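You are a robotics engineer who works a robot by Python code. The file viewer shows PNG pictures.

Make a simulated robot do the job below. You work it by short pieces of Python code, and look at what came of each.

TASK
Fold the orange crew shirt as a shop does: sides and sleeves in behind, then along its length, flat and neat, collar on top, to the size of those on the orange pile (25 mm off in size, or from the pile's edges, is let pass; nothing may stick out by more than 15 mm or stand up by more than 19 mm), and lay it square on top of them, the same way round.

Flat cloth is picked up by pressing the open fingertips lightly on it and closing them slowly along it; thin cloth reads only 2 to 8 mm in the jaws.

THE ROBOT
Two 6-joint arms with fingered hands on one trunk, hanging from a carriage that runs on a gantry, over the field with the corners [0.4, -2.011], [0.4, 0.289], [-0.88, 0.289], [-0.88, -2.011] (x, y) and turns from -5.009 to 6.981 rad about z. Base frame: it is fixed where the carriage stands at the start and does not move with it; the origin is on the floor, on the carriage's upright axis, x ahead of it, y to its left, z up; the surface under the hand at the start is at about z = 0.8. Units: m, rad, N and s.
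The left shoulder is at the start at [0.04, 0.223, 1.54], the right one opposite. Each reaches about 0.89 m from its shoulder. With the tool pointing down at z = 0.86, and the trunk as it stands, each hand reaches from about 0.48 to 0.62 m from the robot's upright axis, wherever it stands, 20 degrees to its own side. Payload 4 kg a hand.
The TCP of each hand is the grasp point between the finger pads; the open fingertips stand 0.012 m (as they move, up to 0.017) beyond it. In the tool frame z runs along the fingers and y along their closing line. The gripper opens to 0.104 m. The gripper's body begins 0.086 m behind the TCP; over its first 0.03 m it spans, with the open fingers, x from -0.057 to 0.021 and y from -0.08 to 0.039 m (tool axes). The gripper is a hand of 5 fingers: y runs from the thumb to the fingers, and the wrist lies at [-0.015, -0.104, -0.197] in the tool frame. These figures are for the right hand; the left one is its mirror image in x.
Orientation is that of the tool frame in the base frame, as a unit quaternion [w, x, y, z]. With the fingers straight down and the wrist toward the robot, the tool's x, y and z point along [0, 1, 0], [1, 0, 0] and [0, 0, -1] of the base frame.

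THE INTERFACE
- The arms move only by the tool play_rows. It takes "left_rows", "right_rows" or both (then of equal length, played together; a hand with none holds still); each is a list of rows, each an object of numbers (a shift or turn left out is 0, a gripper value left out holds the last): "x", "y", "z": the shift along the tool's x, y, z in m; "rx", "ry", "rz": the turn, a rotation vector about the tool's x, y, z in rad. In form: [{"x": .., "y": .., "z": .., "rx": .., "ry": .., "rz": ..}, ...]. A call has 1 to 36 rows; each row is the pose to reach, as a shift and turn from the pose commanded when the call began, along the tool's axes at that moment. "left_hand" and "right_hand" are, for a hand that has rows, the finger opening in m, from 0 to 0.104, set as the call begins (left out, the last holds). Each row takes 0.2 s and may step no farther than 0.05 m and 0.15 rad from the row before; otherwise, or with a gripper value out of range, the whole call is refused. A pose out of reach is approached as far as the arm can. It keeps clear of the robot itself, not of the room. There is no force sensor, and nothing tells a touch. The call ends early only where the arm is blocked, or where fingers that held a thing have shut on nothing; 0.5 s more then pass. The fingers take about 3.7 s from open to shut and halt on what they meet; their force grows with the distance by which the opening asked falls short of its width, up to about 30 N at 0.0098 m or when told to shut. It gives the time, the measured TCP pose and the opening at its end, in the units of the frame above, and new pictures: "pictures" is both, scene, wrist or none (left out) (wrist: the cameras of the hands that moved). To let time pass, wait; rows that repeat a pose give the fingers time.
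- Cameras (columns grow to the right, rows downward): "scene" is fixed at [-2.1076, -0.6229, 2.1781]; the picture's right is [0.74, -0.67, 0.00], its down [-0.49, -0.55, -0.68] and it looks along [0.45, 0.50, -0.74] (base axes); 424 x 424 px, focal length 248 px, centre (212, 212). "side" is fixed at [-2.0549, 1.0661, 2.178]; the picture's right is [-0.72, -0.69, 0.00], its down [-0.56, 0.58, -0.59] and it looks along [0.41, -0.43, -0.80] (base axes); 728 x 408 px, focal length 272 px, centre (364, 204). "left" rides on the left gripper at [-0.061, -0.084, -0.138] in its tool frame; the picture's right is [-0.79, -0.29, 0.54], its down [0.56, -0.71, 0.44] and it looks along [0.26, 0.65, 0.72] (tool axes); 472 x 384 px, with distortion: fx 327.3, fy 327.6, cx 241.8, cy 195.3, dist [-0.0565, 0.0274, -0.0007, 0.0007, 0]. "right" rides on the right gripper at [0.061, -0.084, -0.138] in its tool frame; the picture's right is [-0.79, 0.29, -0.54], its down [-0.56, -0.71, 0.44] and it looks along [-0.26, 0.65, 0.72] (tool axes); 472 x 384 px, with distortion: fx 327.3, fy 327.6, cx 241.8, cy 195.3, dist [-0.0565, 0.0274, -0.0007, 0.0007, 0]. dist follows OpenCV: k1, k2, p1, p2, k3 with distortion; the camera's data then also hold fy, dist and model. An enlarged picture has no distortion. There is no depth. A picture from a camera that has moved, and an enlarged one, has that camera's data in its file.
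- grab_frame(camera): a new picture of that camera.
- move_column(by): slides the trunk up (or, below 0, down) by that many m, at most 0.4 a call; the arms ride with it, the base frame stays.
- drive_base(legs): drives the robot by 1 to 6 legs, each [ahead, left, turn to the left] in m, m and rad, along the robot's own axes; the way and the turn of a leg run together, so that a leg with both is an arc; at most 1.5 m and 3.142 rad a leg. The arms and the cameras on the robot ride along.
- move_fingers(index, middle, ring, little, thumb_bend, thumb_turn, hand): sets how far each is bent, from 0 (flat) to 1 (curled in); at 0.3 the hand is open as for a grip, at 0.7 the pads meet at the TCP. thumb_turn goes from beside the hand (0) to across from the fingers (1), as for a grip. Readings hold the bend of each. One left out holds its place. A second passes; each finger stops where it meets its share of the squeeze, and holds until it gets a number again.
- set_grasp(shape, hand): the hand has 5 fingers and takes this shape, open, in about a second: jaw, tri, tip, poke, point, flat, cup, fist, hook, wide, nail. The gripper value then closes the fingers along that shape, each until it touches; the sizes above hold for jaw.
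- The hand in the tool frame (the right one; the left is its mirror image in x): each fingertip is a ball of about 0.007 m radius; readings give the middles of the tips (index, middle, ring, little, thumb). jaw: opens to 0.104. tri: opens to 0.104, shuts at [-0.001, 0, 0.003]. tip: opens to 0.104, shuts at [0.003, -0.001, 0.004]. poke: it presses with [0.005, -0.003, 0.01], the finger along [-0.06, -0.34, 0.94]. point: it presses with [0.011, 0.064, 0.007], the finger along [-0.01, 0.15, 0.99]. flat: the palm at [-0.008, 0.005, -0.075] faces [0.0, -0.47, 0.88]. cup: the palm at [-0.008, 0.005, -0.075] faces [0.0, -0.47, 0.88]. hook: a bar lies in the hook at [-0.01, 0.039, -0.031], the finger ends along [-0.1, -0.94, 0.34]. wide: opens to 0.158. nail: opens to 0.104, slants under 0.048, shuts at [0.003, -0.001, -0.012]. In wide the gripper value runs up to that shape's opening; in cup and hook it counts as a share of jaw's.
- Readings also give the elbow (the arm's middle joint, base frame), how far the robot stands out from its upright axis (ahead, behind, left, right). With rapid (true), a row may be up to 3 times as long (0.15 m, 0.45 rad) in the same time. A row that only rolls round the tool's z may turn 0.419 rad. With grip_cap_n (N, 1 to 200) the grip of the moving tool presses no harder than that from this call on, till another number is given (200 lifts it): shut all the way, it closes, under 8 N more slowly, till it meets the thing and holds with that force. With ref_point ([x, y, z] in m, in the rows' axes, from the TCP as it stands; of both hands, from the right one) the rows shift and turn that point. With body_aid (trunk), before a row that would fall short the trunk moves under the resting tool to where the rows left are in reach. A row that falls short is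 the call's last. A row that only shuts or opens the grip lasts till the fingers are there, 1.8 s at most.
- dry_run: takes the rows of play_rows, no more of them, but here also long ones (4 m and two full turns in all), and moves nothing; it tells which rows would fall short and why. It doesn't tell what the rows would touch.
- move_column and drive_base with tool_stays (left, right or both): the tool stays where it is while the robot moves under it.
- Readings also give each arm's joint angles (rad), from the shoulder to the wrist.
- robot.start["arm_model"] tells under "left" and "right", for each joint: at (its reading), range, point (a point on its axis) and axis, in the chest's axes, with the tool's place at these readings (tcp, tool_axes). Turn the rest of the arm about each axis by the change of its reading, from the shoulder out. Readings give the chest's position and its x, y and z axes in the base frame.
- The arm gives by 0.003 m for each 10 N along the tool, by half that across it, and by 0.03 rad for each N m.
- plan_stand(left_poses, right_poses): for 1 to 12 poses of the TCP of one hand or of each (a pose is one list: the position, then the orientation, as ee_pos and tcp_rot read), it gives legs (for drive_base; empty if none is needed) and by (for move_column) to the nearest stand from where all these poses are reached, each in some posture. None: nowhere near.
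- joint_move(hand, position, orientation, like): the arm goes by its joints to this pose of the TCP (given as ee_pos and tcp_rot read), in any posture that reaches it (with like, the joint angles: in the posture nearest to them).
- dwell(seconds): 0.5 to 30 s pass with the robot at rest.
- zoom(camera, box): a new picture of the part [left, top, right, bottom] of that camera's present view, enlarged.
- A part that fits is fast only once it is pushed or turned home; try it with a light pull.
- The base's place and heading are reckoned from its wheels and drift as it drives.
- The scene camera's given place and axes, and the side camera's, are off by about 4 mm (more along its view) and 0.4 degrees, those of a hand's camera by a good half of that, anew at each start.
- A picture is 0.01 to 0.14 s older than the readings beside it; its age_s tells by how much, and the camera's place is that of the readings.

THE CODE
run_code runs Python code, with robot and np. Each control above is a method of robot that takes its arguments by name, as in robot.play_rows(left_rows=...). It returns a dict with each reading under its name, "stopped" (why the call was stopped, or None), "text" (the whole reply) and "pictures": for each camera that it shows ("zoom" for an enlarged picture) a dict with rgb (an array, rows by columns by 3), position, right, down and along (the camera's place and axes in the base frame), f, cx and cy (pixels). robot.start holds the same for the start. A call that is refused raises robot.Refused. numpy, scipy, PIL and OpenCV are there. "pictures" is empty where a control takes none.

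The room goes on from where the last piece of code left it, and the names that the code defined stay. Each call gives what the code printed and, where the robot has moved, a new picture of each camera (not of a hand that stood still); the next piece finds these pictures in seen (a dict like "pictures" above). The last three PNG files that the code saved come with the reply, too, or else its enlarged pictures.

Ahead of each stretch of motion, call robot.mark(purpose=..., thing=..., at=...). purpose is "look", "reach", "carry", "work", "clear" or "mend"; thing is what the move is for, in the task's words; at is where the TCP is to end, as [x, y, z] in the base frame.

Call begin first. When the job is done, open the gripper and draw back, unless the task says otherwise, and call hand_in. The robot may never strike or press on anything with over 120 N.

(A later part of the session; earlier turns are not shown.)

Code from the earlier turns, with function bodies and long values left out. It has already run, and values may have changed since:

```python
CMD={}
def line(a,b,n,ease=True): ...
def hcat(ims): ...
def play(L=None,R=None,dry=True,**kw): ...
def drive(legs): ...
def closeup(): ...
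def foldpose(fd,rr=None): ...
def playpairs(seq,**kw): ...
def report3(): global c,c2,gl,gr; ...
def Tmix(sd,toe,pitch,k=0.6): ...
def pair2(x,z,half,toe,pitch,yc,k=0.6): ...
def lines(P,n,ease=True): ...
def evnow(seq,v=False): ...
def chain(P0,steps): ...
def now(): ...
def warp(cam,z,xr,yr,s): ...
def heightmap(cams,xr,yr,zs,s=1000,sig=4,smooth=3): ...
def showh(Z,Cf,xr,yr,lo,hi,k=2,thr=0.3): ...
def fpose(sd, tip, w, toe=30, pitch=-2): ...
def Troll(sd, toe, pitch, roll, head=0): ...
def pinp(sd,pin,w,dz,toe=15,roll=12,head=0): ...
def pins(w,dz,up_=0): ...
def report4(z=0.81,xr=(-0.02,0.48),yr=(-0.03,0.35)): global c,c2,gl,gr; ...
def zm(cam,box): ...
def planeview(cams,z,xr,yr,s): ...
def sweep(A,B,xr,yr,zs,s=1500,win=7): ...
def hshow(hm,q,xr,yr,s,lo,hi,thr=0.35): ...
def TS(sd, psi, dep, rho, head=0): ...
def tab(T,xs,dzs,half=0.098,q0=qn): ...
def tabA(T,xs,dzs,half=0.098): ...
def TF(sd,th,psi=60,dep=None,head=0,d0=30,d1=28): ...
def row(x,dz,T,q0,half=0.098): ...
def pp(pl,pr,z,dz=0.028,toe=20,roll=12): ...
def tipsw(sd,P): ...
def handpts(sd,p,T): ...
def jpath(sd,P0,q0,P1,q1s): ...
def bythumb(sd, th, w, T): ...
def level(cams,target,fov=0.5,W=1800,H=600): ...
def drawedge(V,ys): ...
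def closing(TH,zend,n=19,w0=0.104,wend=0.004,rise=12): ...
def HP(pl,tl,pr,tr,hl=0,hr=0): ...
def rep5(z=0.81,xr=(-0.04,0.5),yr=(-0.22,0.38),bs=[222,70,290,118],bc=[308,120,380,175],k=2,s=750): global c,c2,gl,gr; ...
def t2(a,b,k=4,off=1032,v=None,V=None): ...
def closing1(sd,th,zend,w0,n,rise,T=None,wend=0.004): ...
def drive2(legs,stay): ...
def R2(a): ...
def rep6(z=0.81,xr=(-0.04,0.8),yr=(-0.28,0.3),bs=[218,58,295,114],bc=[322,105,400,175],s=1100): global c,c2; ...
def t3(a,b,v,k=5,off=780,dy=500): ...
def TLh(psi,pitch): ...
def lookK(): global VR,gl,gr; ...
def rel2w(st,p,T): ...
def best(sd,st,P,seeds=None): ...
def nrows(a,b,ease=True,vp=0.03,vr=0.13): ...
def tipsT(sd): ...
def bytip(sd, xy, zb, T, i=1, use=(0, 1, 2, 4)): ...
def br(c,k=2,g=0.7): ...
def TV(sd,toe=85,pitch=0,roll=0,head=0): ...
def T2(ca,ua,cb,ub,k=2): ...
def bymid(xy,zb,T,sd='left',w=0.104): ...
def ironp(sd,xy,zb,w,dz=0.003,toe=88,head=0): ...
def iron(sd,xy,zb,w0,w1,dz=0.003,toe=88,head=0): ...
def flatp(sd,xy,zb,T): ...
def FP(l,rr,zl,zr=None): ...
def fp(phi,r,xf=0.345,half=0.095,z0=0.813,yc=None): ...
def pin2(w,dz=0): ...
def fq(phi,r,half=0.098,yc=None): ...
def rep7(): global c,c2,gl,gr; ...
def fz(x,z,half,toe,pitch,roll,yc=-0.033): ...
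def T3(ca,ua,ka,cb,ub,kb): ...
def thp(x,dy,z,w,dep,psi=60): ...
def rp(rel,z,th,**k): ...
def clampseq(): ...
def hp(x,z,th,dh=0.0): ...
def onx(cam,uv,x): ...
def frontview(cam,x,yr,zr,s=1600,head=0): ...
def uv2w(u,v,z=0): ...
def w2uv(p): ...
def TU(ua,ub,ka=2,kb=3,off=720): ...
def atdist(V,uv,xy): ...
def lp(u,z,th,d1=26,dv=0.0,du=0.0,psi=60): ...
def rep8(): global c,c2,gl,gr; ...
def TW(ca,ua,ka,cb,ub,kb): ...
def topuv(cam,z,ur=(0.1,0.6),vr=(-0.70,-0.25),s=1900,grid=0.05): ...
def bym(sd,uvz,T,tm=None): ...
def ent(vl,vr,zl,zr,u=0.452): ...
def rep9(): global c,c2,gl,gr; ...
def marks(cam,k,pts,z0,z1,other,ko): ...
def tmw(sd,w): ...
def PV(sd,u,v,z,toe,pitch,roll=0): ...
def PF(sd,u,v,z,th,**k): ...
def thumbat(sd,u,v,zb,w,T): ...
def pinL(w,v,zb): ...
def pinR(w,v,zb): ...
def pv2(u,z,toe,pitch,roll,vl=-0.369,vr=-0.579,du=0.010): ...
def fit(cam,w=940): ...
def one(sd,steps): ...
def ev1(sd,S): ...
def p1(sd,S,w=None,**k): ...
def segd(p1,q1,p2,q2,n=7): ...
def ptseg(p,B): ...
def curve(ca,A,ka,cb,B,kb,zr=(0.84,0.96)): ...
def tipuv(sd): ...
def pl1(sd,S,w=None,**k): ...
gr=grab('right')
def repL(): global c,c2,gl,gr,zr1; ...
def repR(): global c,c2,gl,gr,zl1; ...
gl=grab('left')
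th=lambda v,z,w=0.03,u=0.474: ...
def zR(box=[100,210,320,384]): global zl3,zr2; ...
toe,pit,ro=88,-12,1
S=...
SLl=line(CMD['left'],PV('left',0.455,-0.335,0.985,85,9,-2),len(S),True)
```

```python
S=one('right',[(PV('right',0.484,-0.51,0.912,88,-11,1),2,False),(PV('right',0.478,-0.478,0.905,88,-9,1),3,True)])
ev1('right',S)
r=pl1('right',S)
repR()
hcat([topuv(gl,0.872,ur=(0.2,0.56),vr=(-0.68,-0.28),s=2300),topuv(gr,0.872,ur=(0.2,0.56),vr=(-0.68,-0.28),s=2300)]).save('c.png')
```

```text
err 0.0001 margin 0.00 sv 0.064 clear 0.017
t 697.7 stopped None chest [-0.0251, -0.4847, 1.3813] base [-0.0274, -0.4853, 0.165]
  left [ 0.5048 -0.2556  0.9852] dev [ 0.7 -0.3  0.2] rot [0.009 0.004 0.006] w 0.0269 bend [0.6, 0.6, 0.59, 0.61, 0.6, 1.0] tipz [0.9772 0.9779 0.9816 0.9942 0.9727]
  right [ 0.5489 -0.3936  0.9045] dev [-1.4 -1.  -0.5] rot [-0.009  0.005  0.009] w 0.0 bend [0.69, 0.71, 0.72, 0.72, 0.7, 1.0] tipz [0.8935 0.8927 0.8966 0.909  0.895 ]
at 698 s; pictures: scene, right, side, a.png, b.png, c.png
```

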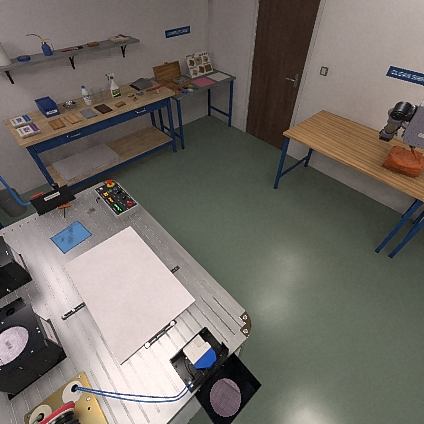

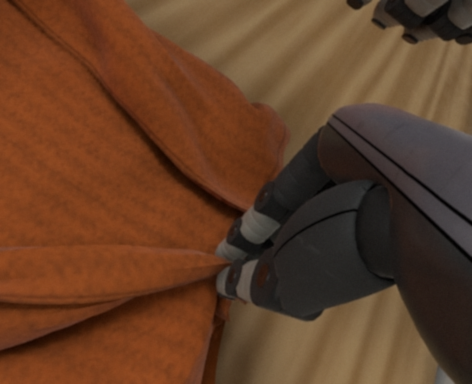

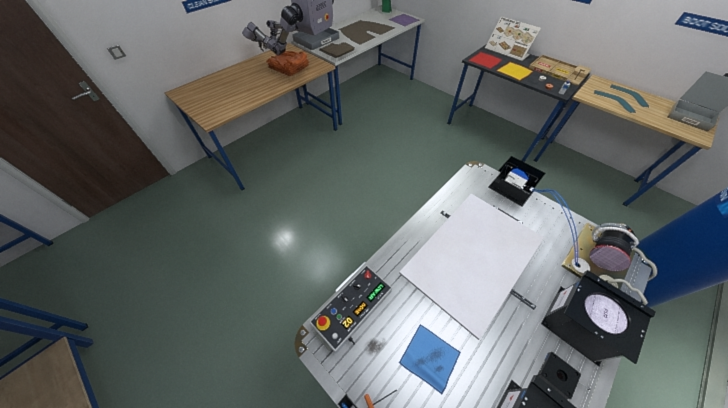

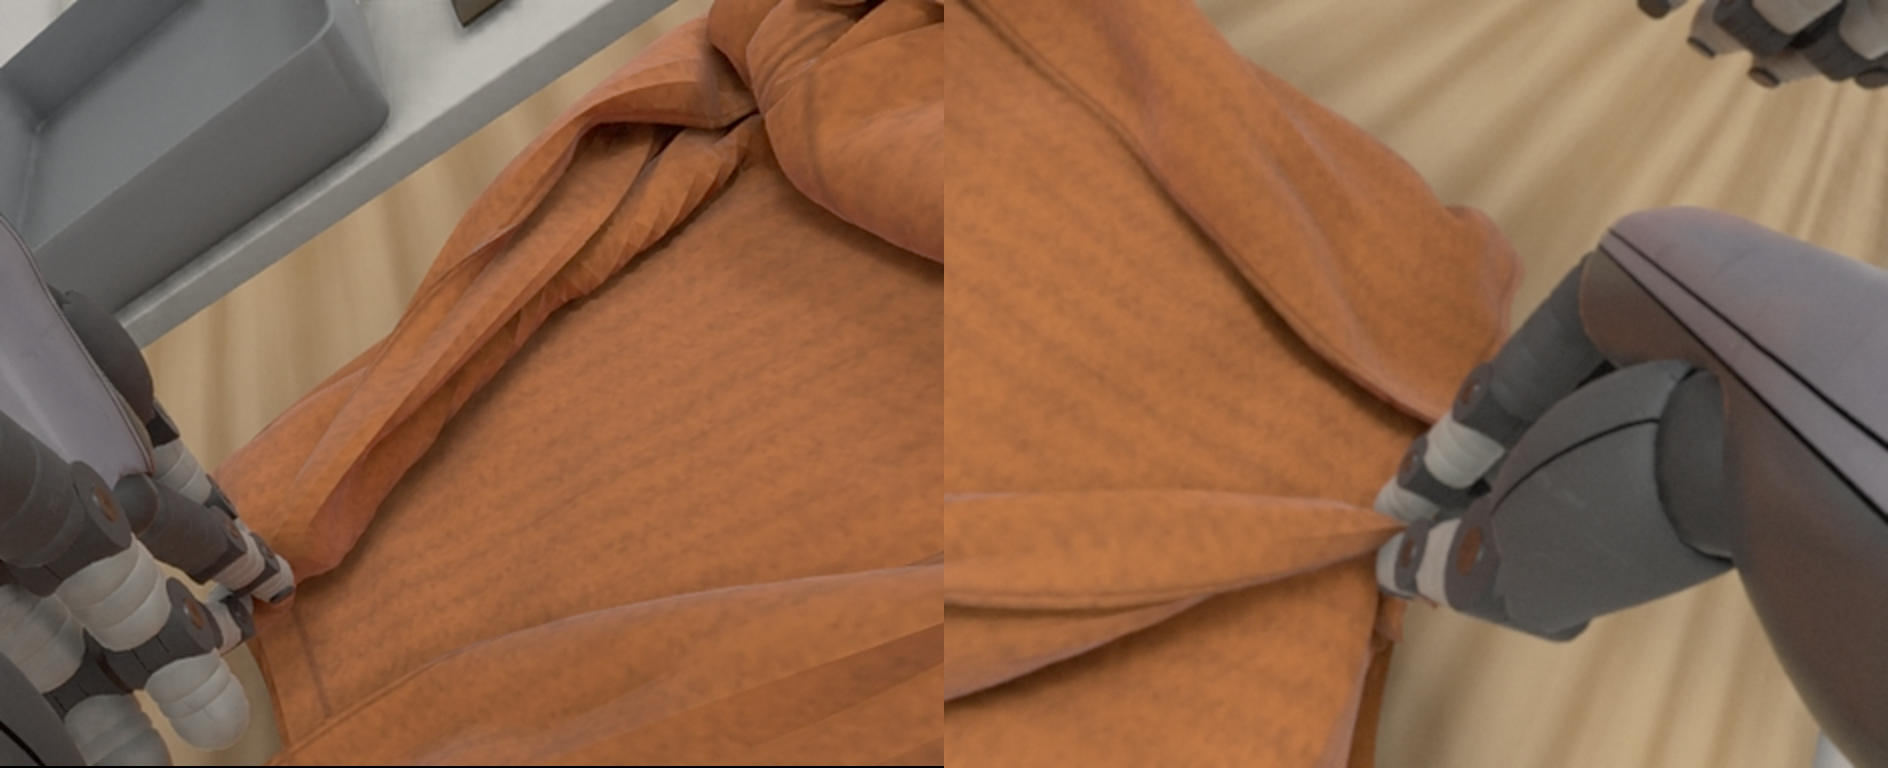

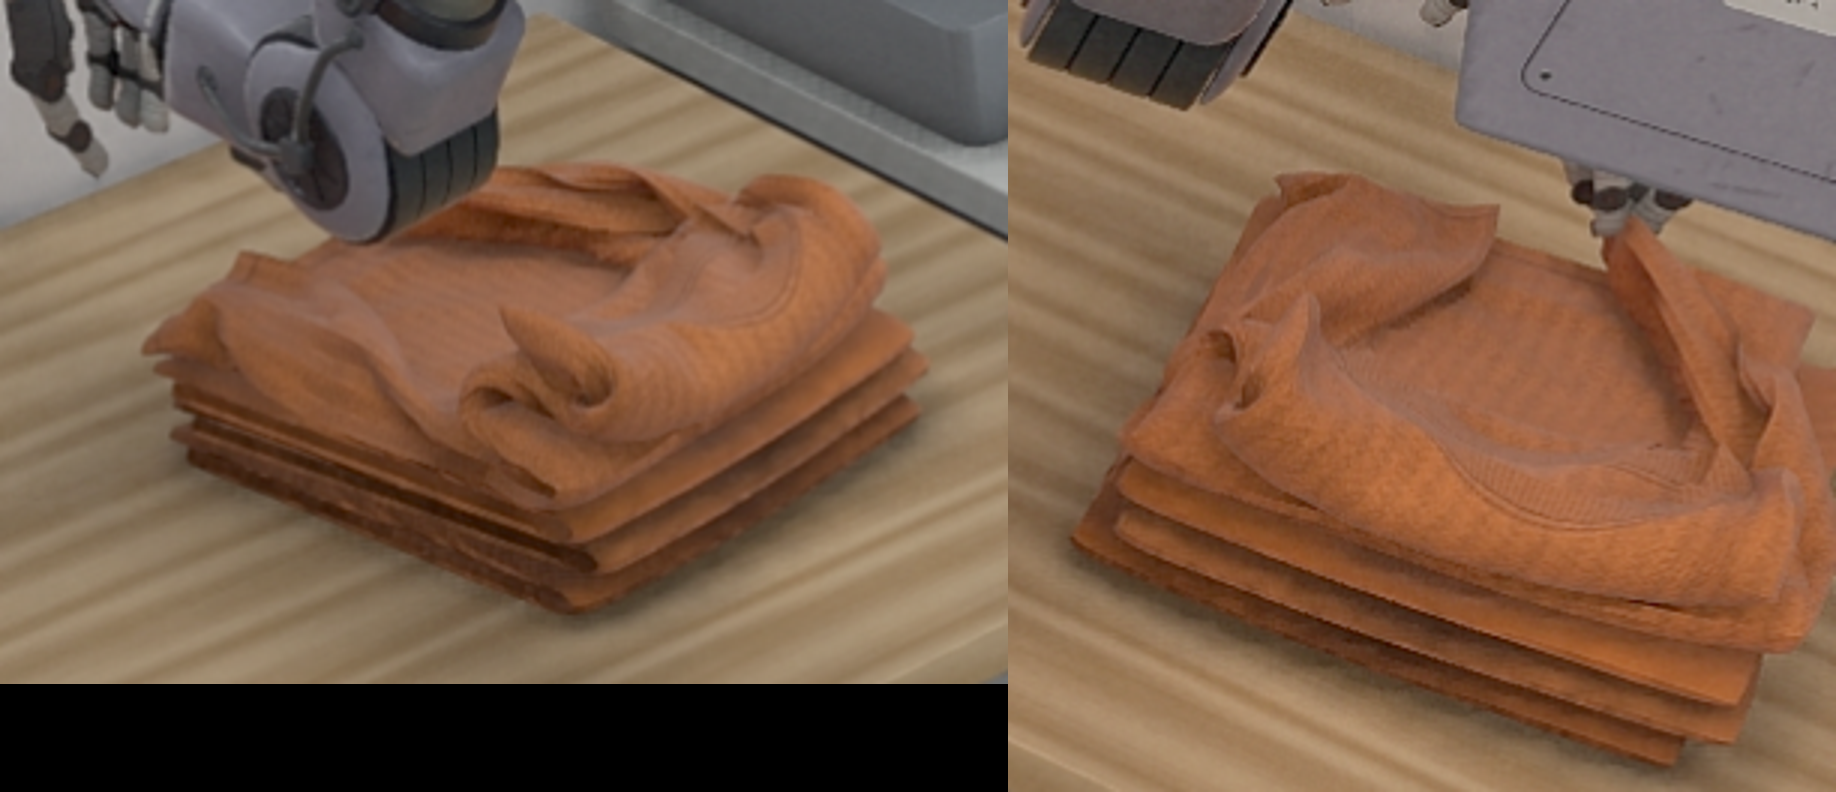

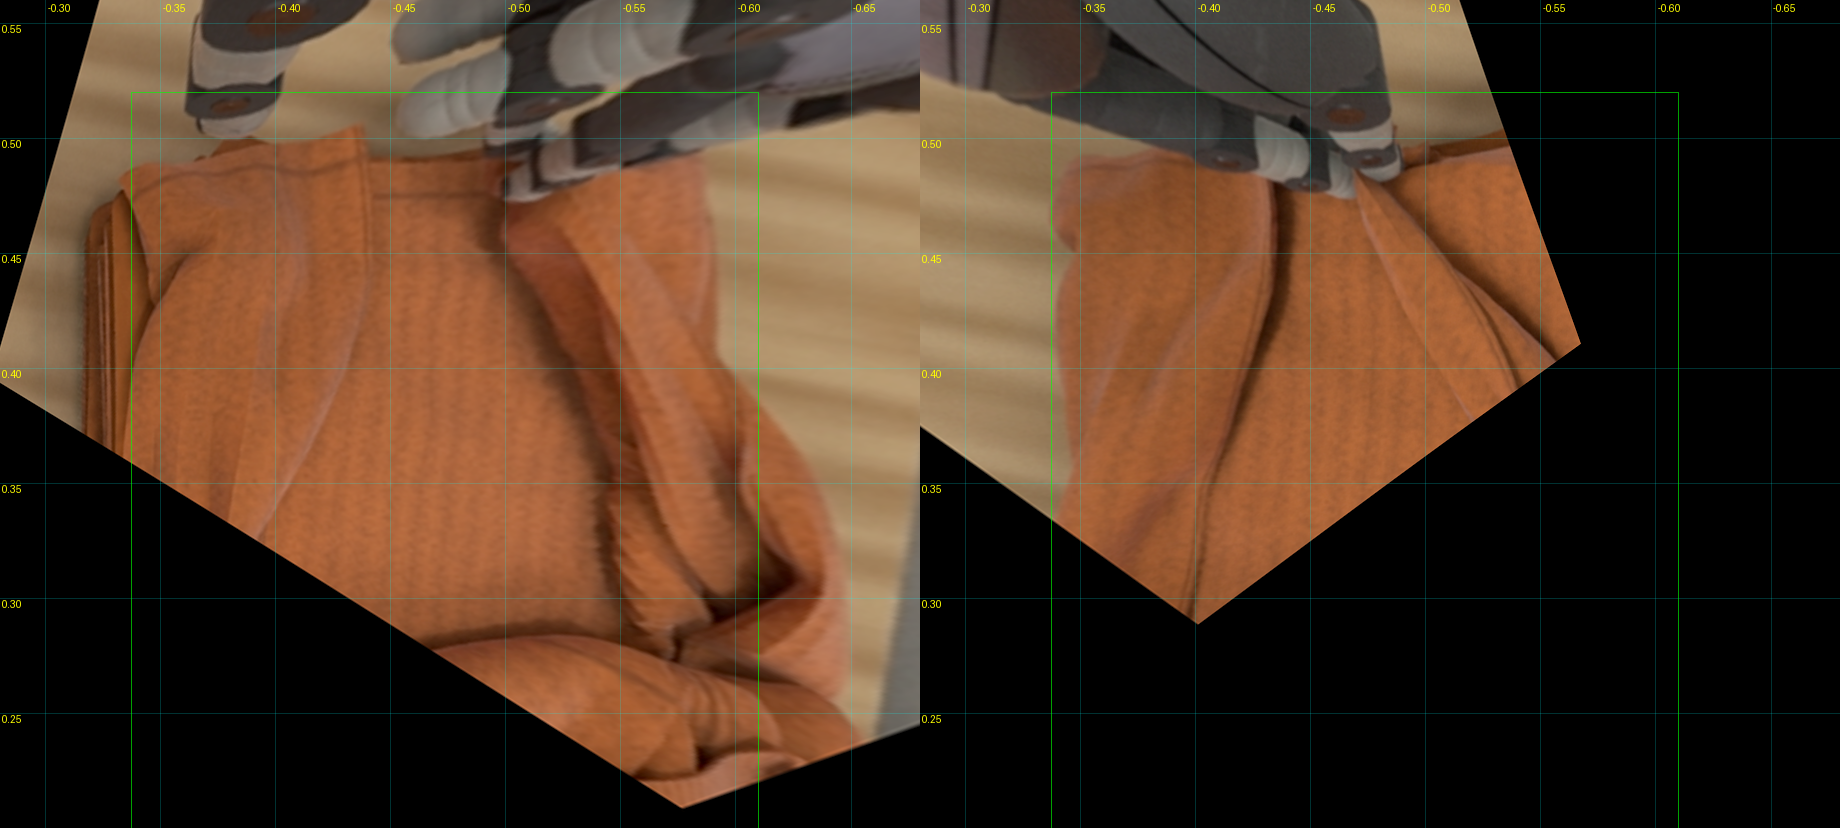

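```python
S=one('right',[(PV('right',0.482,-0.504,0.886,88,-9,0),4,True)])
S2=line(S[-1],PV('right',0.482,-0.494,0.888,88,-9,0),3,False)
S3=line(S2[-1],PV('right',0.482,-0.492,0.912,88,-6,0),2,False);S3+=line(S3[-1],PV('right',0.42,-0.585,0.985,85,8,-2),6,True)
ev1('right',S+S2+S3)
r=pl1('right',S)
robot.mark(purpose='clear',thing='orange crew shirt: right lower flap',at=[float(x) for x in S3[-1][0]])
r=pl1('right',S2+[S2[-1]]+S3,0.026)
repR()
hcat([topuv(gl,0.872,ur=(0.2,0.56),vr=(-0.68,-0.28),s=2300),topuv(gr,0.872,ur=(0.2,0.56),vr=(-0.68,-0.28),s=2300)]).save('c.png')
```

```text
err 0.0001 margin 0.01 sv 0.059 clear 0.023
t 698.8 stopped None chest [-0.0251, -0.4847, 1.3814] base [-0.0274, -0.4853, 0.167]
  left [ 0.5047 -0.2555  0.9852] dev [ 0.6 -0.2  0.2] rot [0.009 0.004 0.006] w 0.0269 bend [0.6, 0.6, 0.59, 0.61, 0.6, 1.0] tipz [0.9772 0.9779 0.9816 0.9942 0.9727]
  right [ 0.5572 -0.4185  0.8858] dev [-1.4 -1.  -0.2] rot [-0.002  0.003  0.005] w 0.0 bend [0.69, 0.71, 0.72, 0.72, 0.7, 1.0] tipz [0.8747 0.8742 0.8784 0.8912 0.8763]
t 701.9 stopped None chest [-0.025, -0.4845, 1.3814] base [-0.0274, -0.4853, 0.167]
  left [ 0.5049 -0.2551  0.9853] dev [0.8 0.2 0.3] rot [0.009 0.004 0.006] w 0.0269 bend [0.6, 0.6, 0.59, 0.61, 0.6, 1.0] tipz [0.9773 0.978  0.9817 0.9943 0.9728]
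  right [ 0.5091 -0.5083  0.986 ] dev [-1.7 -0.6  1. ] rot [-0.009  0.005  0.006] w 0.0269 bend [0.6, 0.6, 0.6, 0.6, 0.59, 1.0] tipz [0.9765 0.978  0.9825 0.995  0.9736]
at 702 s; pictures: scene, right, side, a.png, b.png, c.png
```

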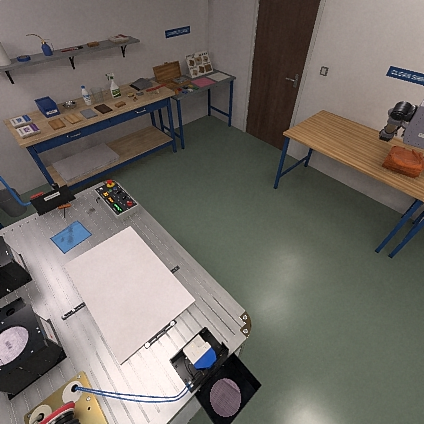

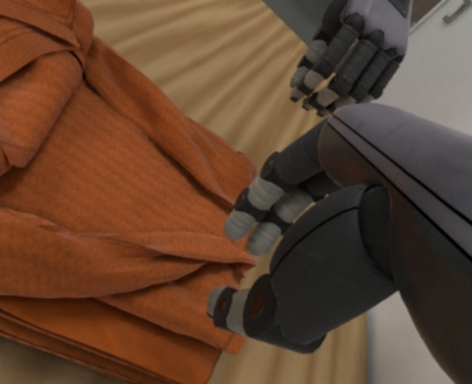

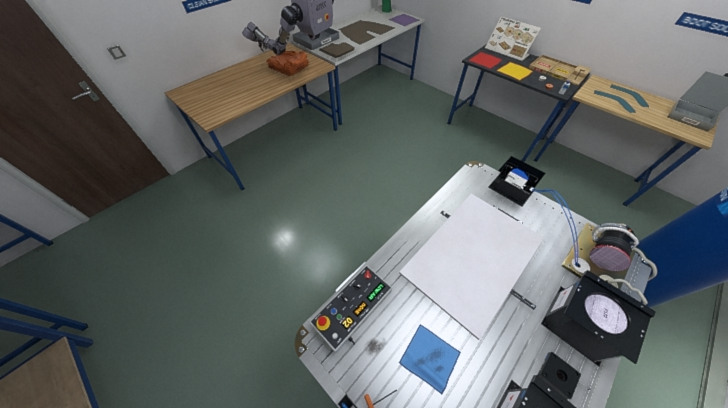

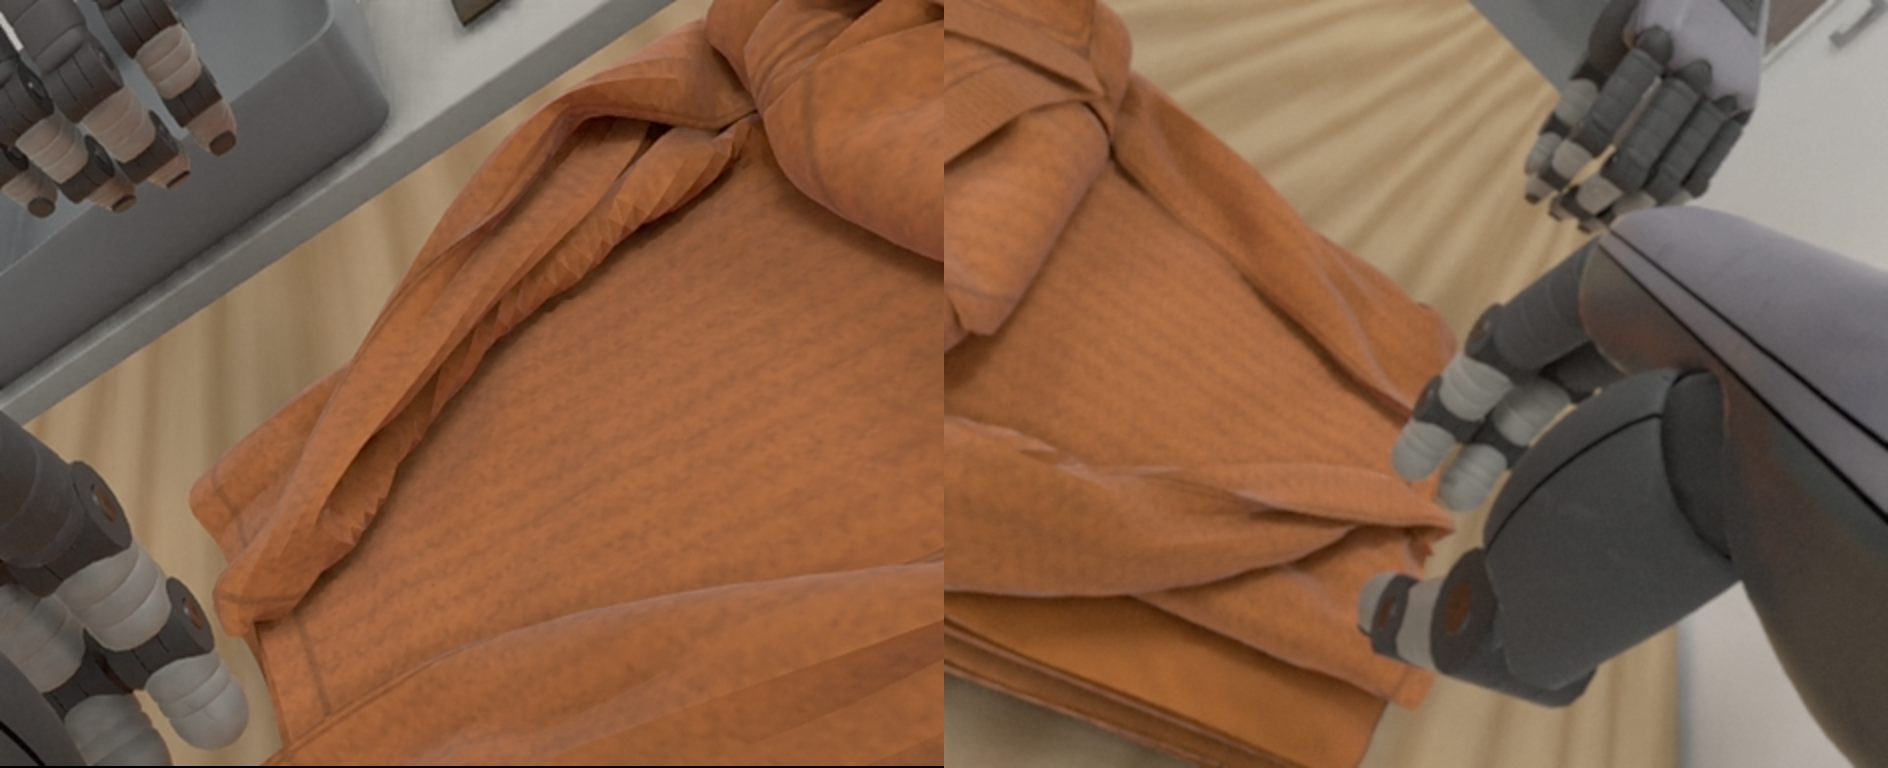

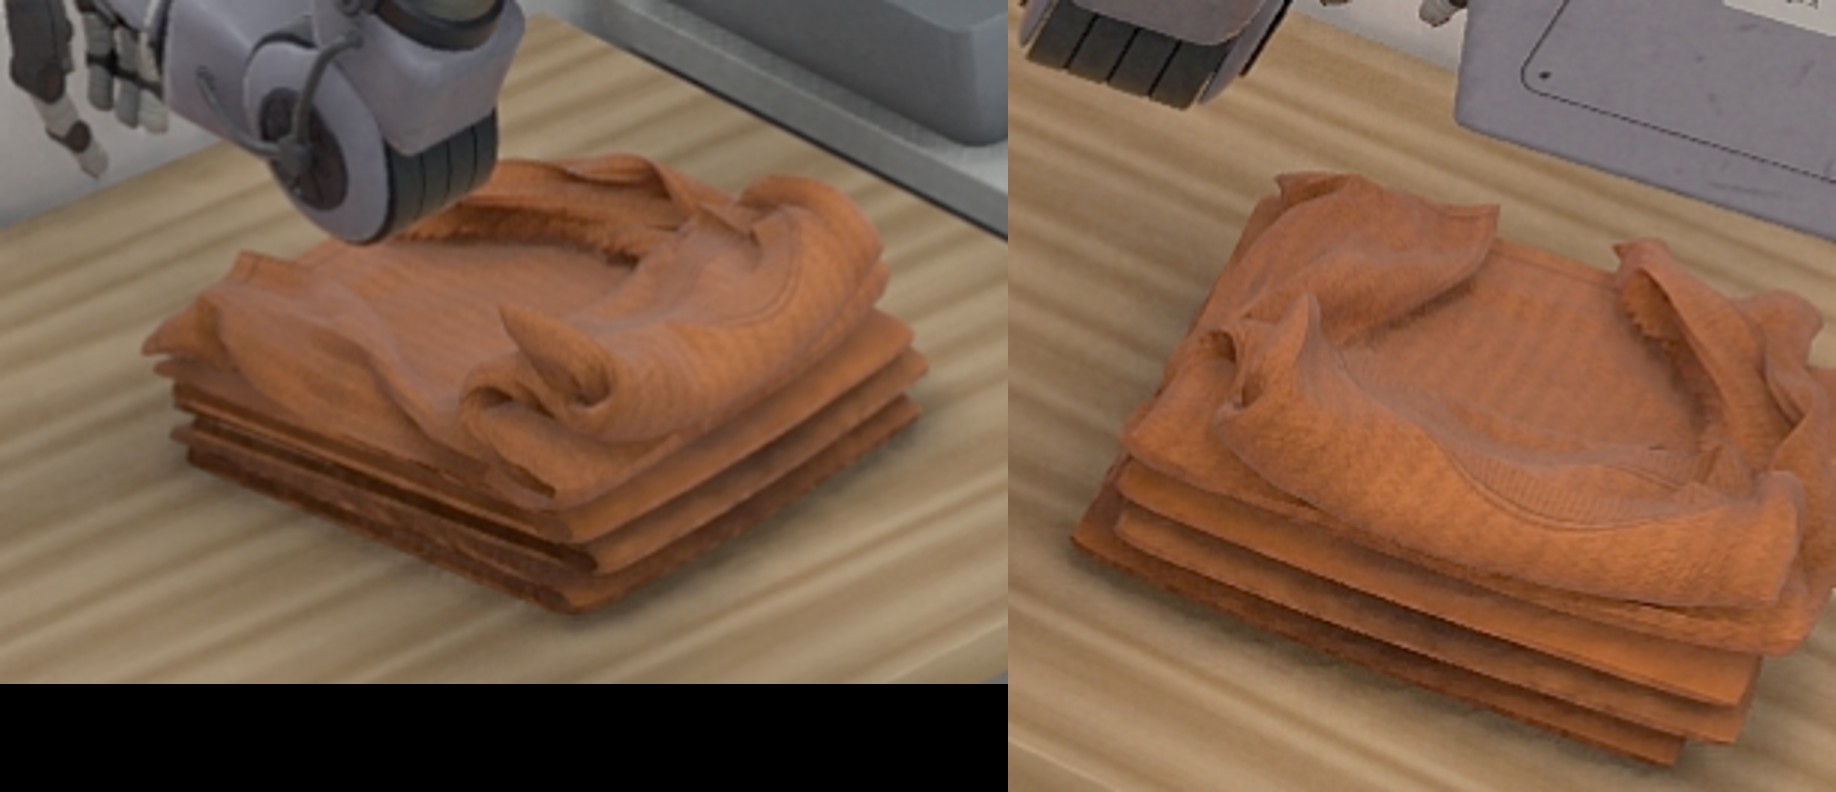

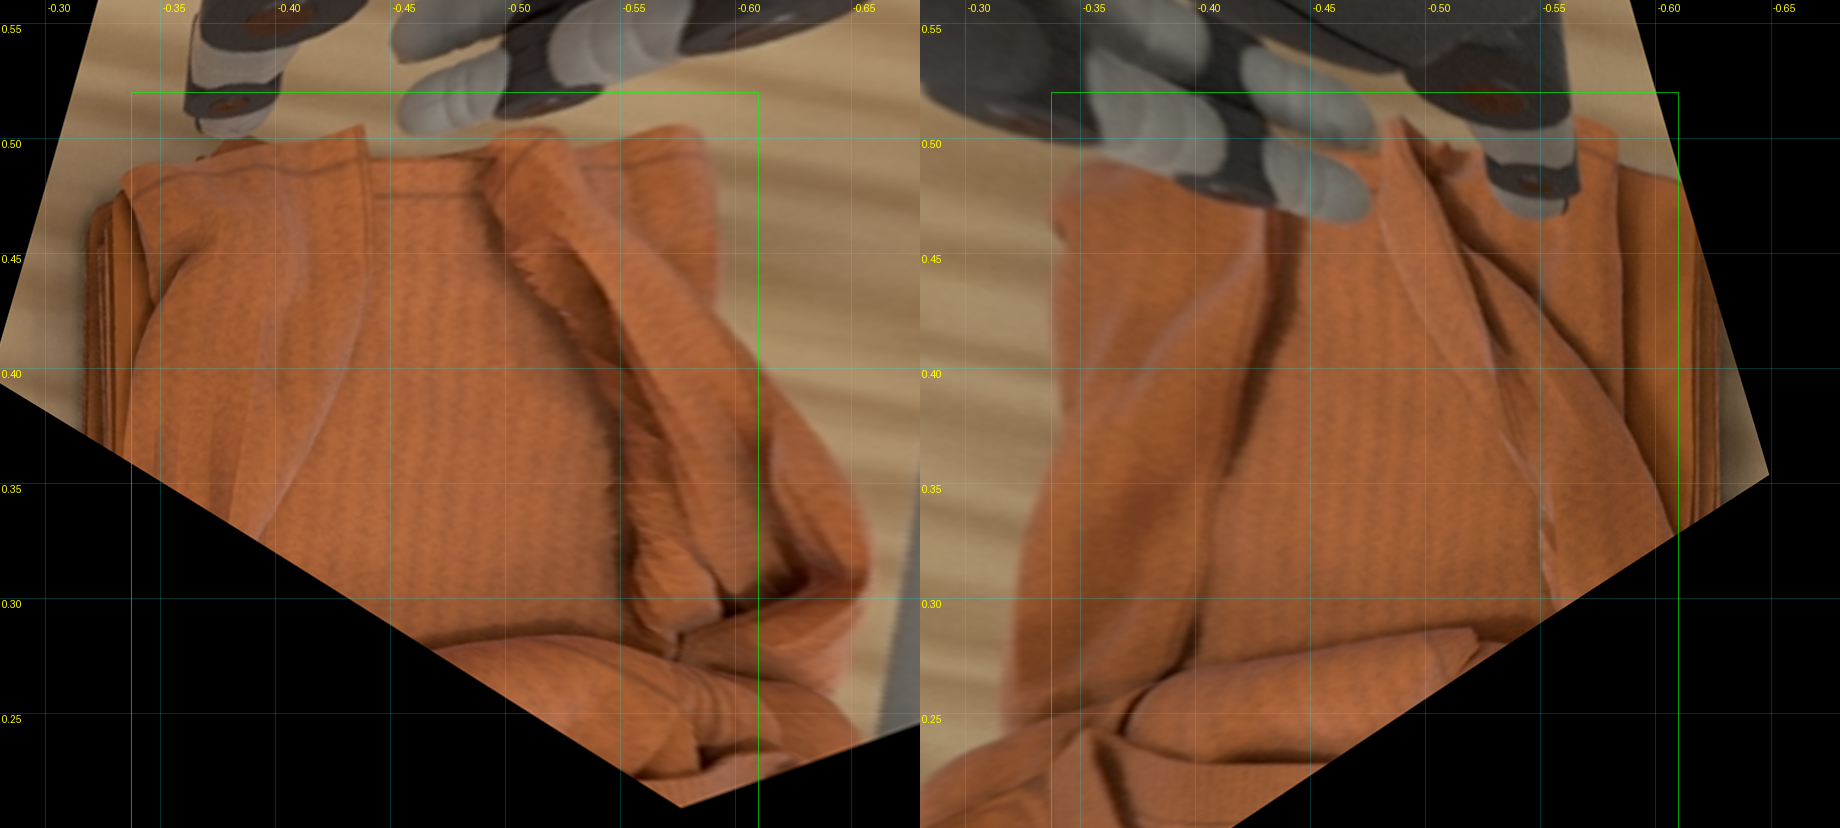

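```python
zl3=zm('left',[270,60,390,170]);zr2=zm('right',[0,180,190,340]);zl4=zm('left',[310,10,420,100]);hcat([br(zl3,2),br(zl4,2)]).save('a.png');hcat([br(zr2,2),br(zm('right',[0,0,160,200]),2)]).save('b.png')
```

```text
at 702 s; pictures: a.png, b.png
```

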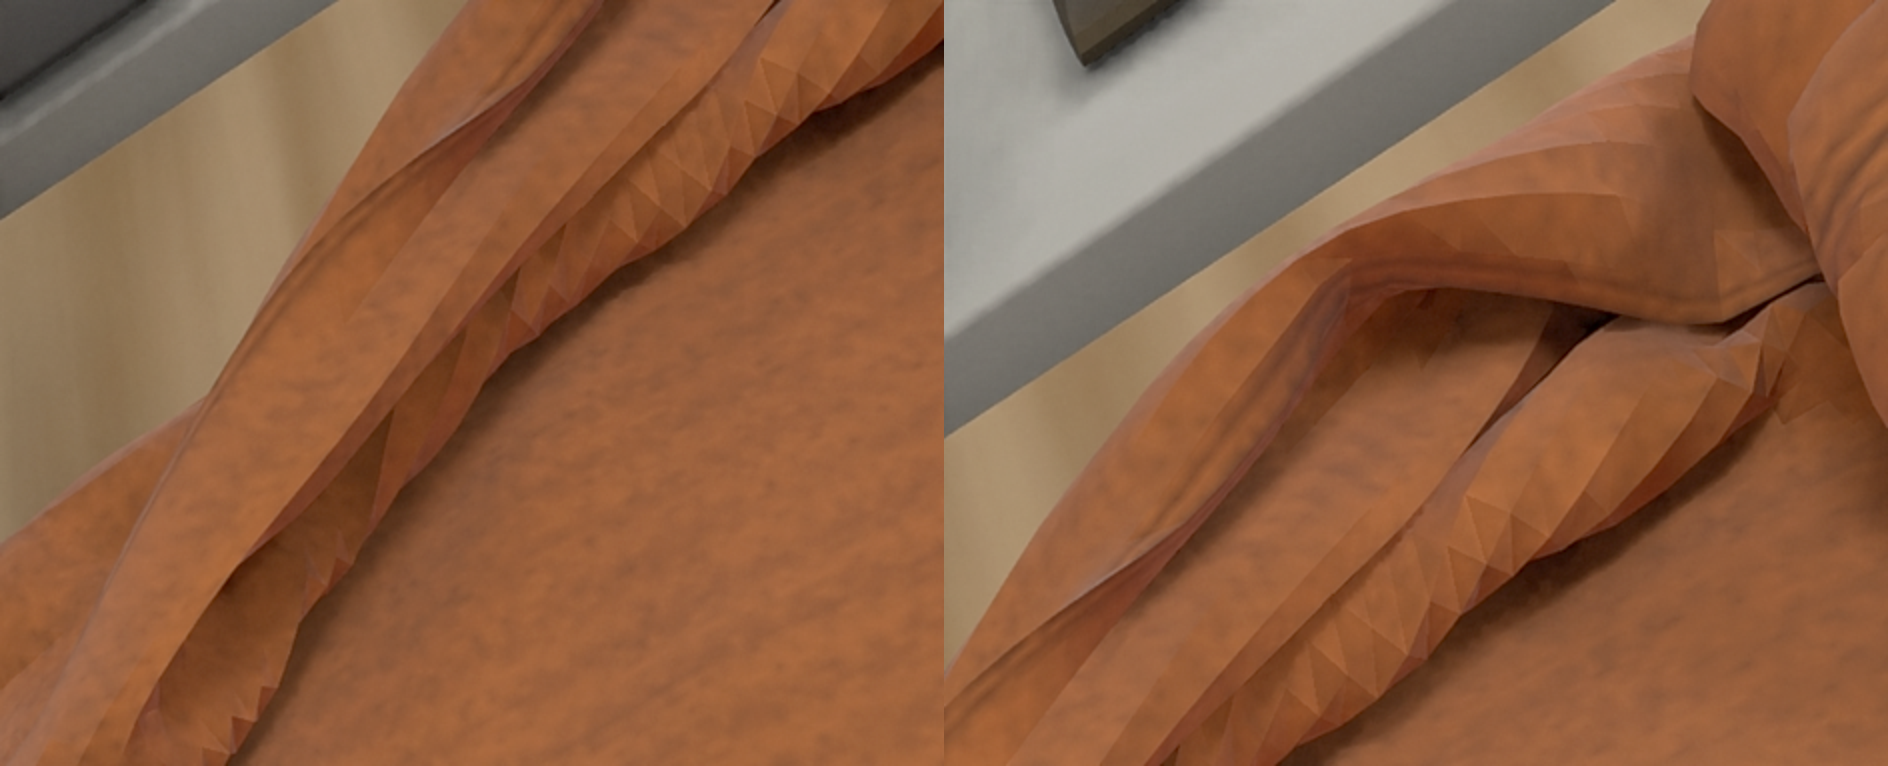

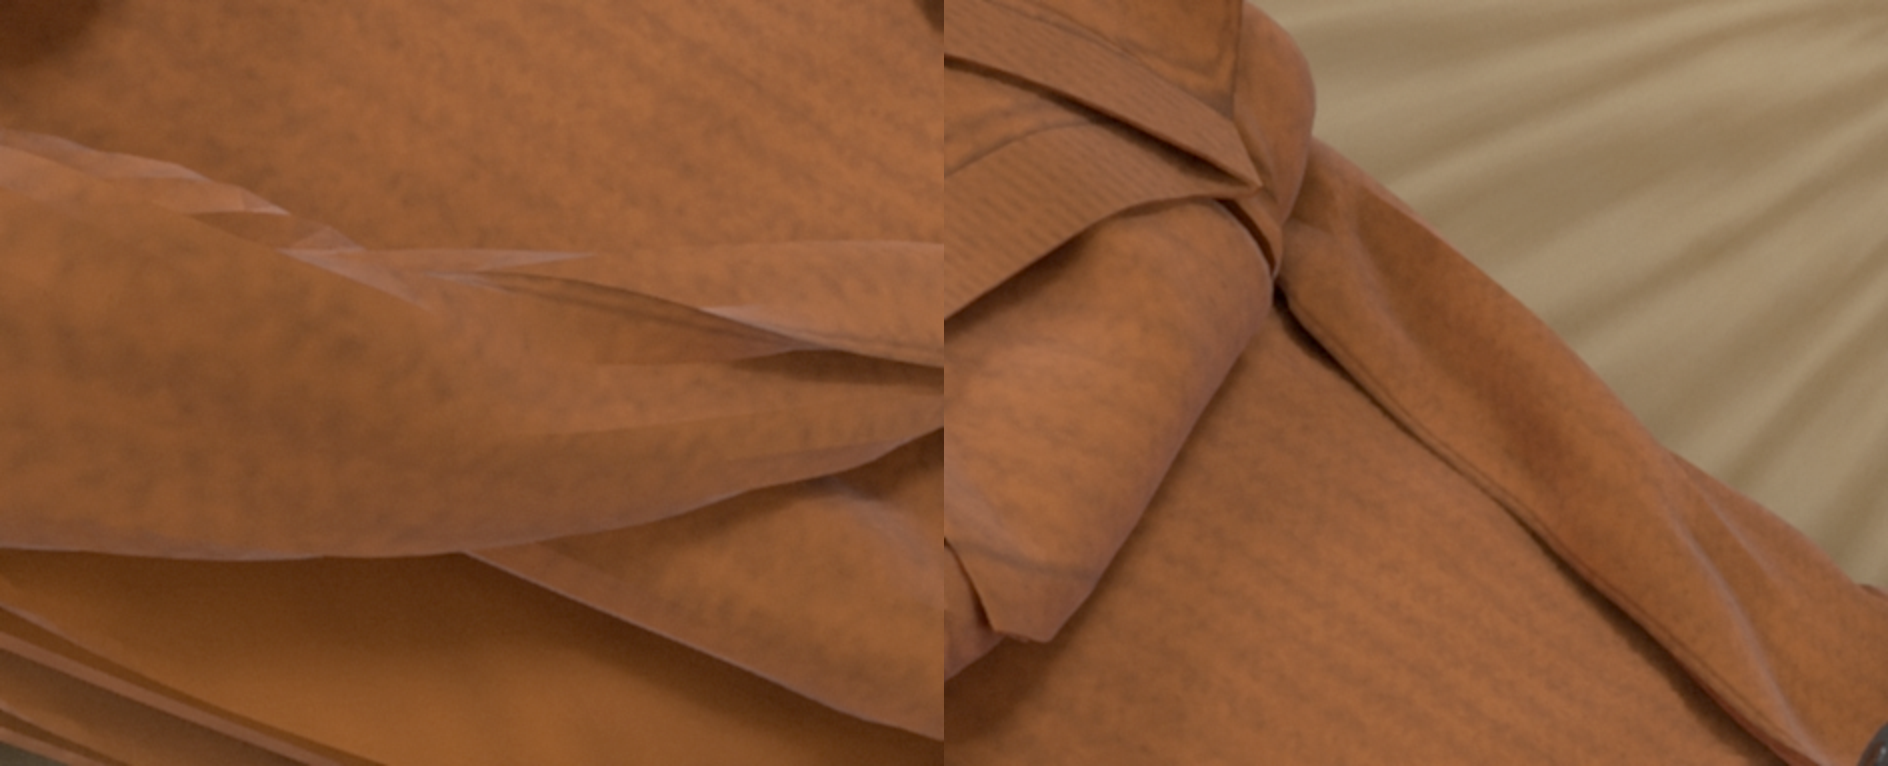

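```python
sq=chain(now(),[([PV('left',0.445,-0.335,0.995,85,12,-2),PV('right',0.445,-0.612,0.995,85,12,-2)],3,True)])
evnow(sq)
robot.mark(purpose='mend',thing='orange crew shirt: shoulders',at=[float(x) for x in uv2w(0.22,-0.335,0.995)])
r=playpairs(sq,lh=0.036,rh=0.036)
r=drive([[-0.215,0,0]])
print(w2uv(CMD['left'][0]),w2uv(CMD['right'][0]))
rep9()
zl3=zm('left',[250,170,460,384]);zr2=zm('right',[20,170,230,384]);hcat([br(zl3,2),br(zr2,2)]).save('c.png')
```

```text
err 0.0000 margin 0.18 sv 0.126 clear 0.148
t 703.0 stopped None chest [-0.0253, -0.4846, 1.3813] base [-0.0274, -0.4853, 0.167]
  left [ 0.4944 -0.2573  0.9955] dev [ 0.2 -0.3  0.5] rot [0.004 0.01  0.003] w 0.0357 bend [0.56, 0.56, 0.56, 0.57, 0.57, 1.0] tipz [0.9891 0.9903 0.9949 1.0058 0.9793]
  right [ 0.5385 -0.5311  0.9953] dev [-1.4 -0.9  0.3] rot [-0.006  0.004 -0.   ] w 0.0368 bend [0.56, 0.56, 0.56, 0.56, 0.56, 1.0] tipz [0.9889 0.99   0.993  1.0061 0.9801]
t 704.9 stopped None chest [-0.2369, -0.5195, 1.3813] base [-0.2344, -0.5192, 0.162]
  left [ 0.2827 -0.2918  0.9956] dev [0.1 0.1 0.6] rot [0.004 0.01  0.003] w 0.0357 bend [0.56, 0.56, 0.56, 0.57, 0.57, 1.0] tipz [0.9892 0.9904 0.995  1.0059 0.9794]
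  right [ 0.327  -0.5661  0.9953] dev [-1.3 -1.   0.3] rot [-0.006  0.002 -0.   ] w 0.0368 bend [0.56, 0.56, 0.56, 0.56, 0.56, 1.0] tipz [0.9889 0.99   0.9931 1.0062 0.9801]
[ 0.2305 -0.3345  0.995 ] [ 0.2305 -0.6115  0.995 ]
at 705 s; pictures: scene, right, left, side, a.png, b.png, c.png
```

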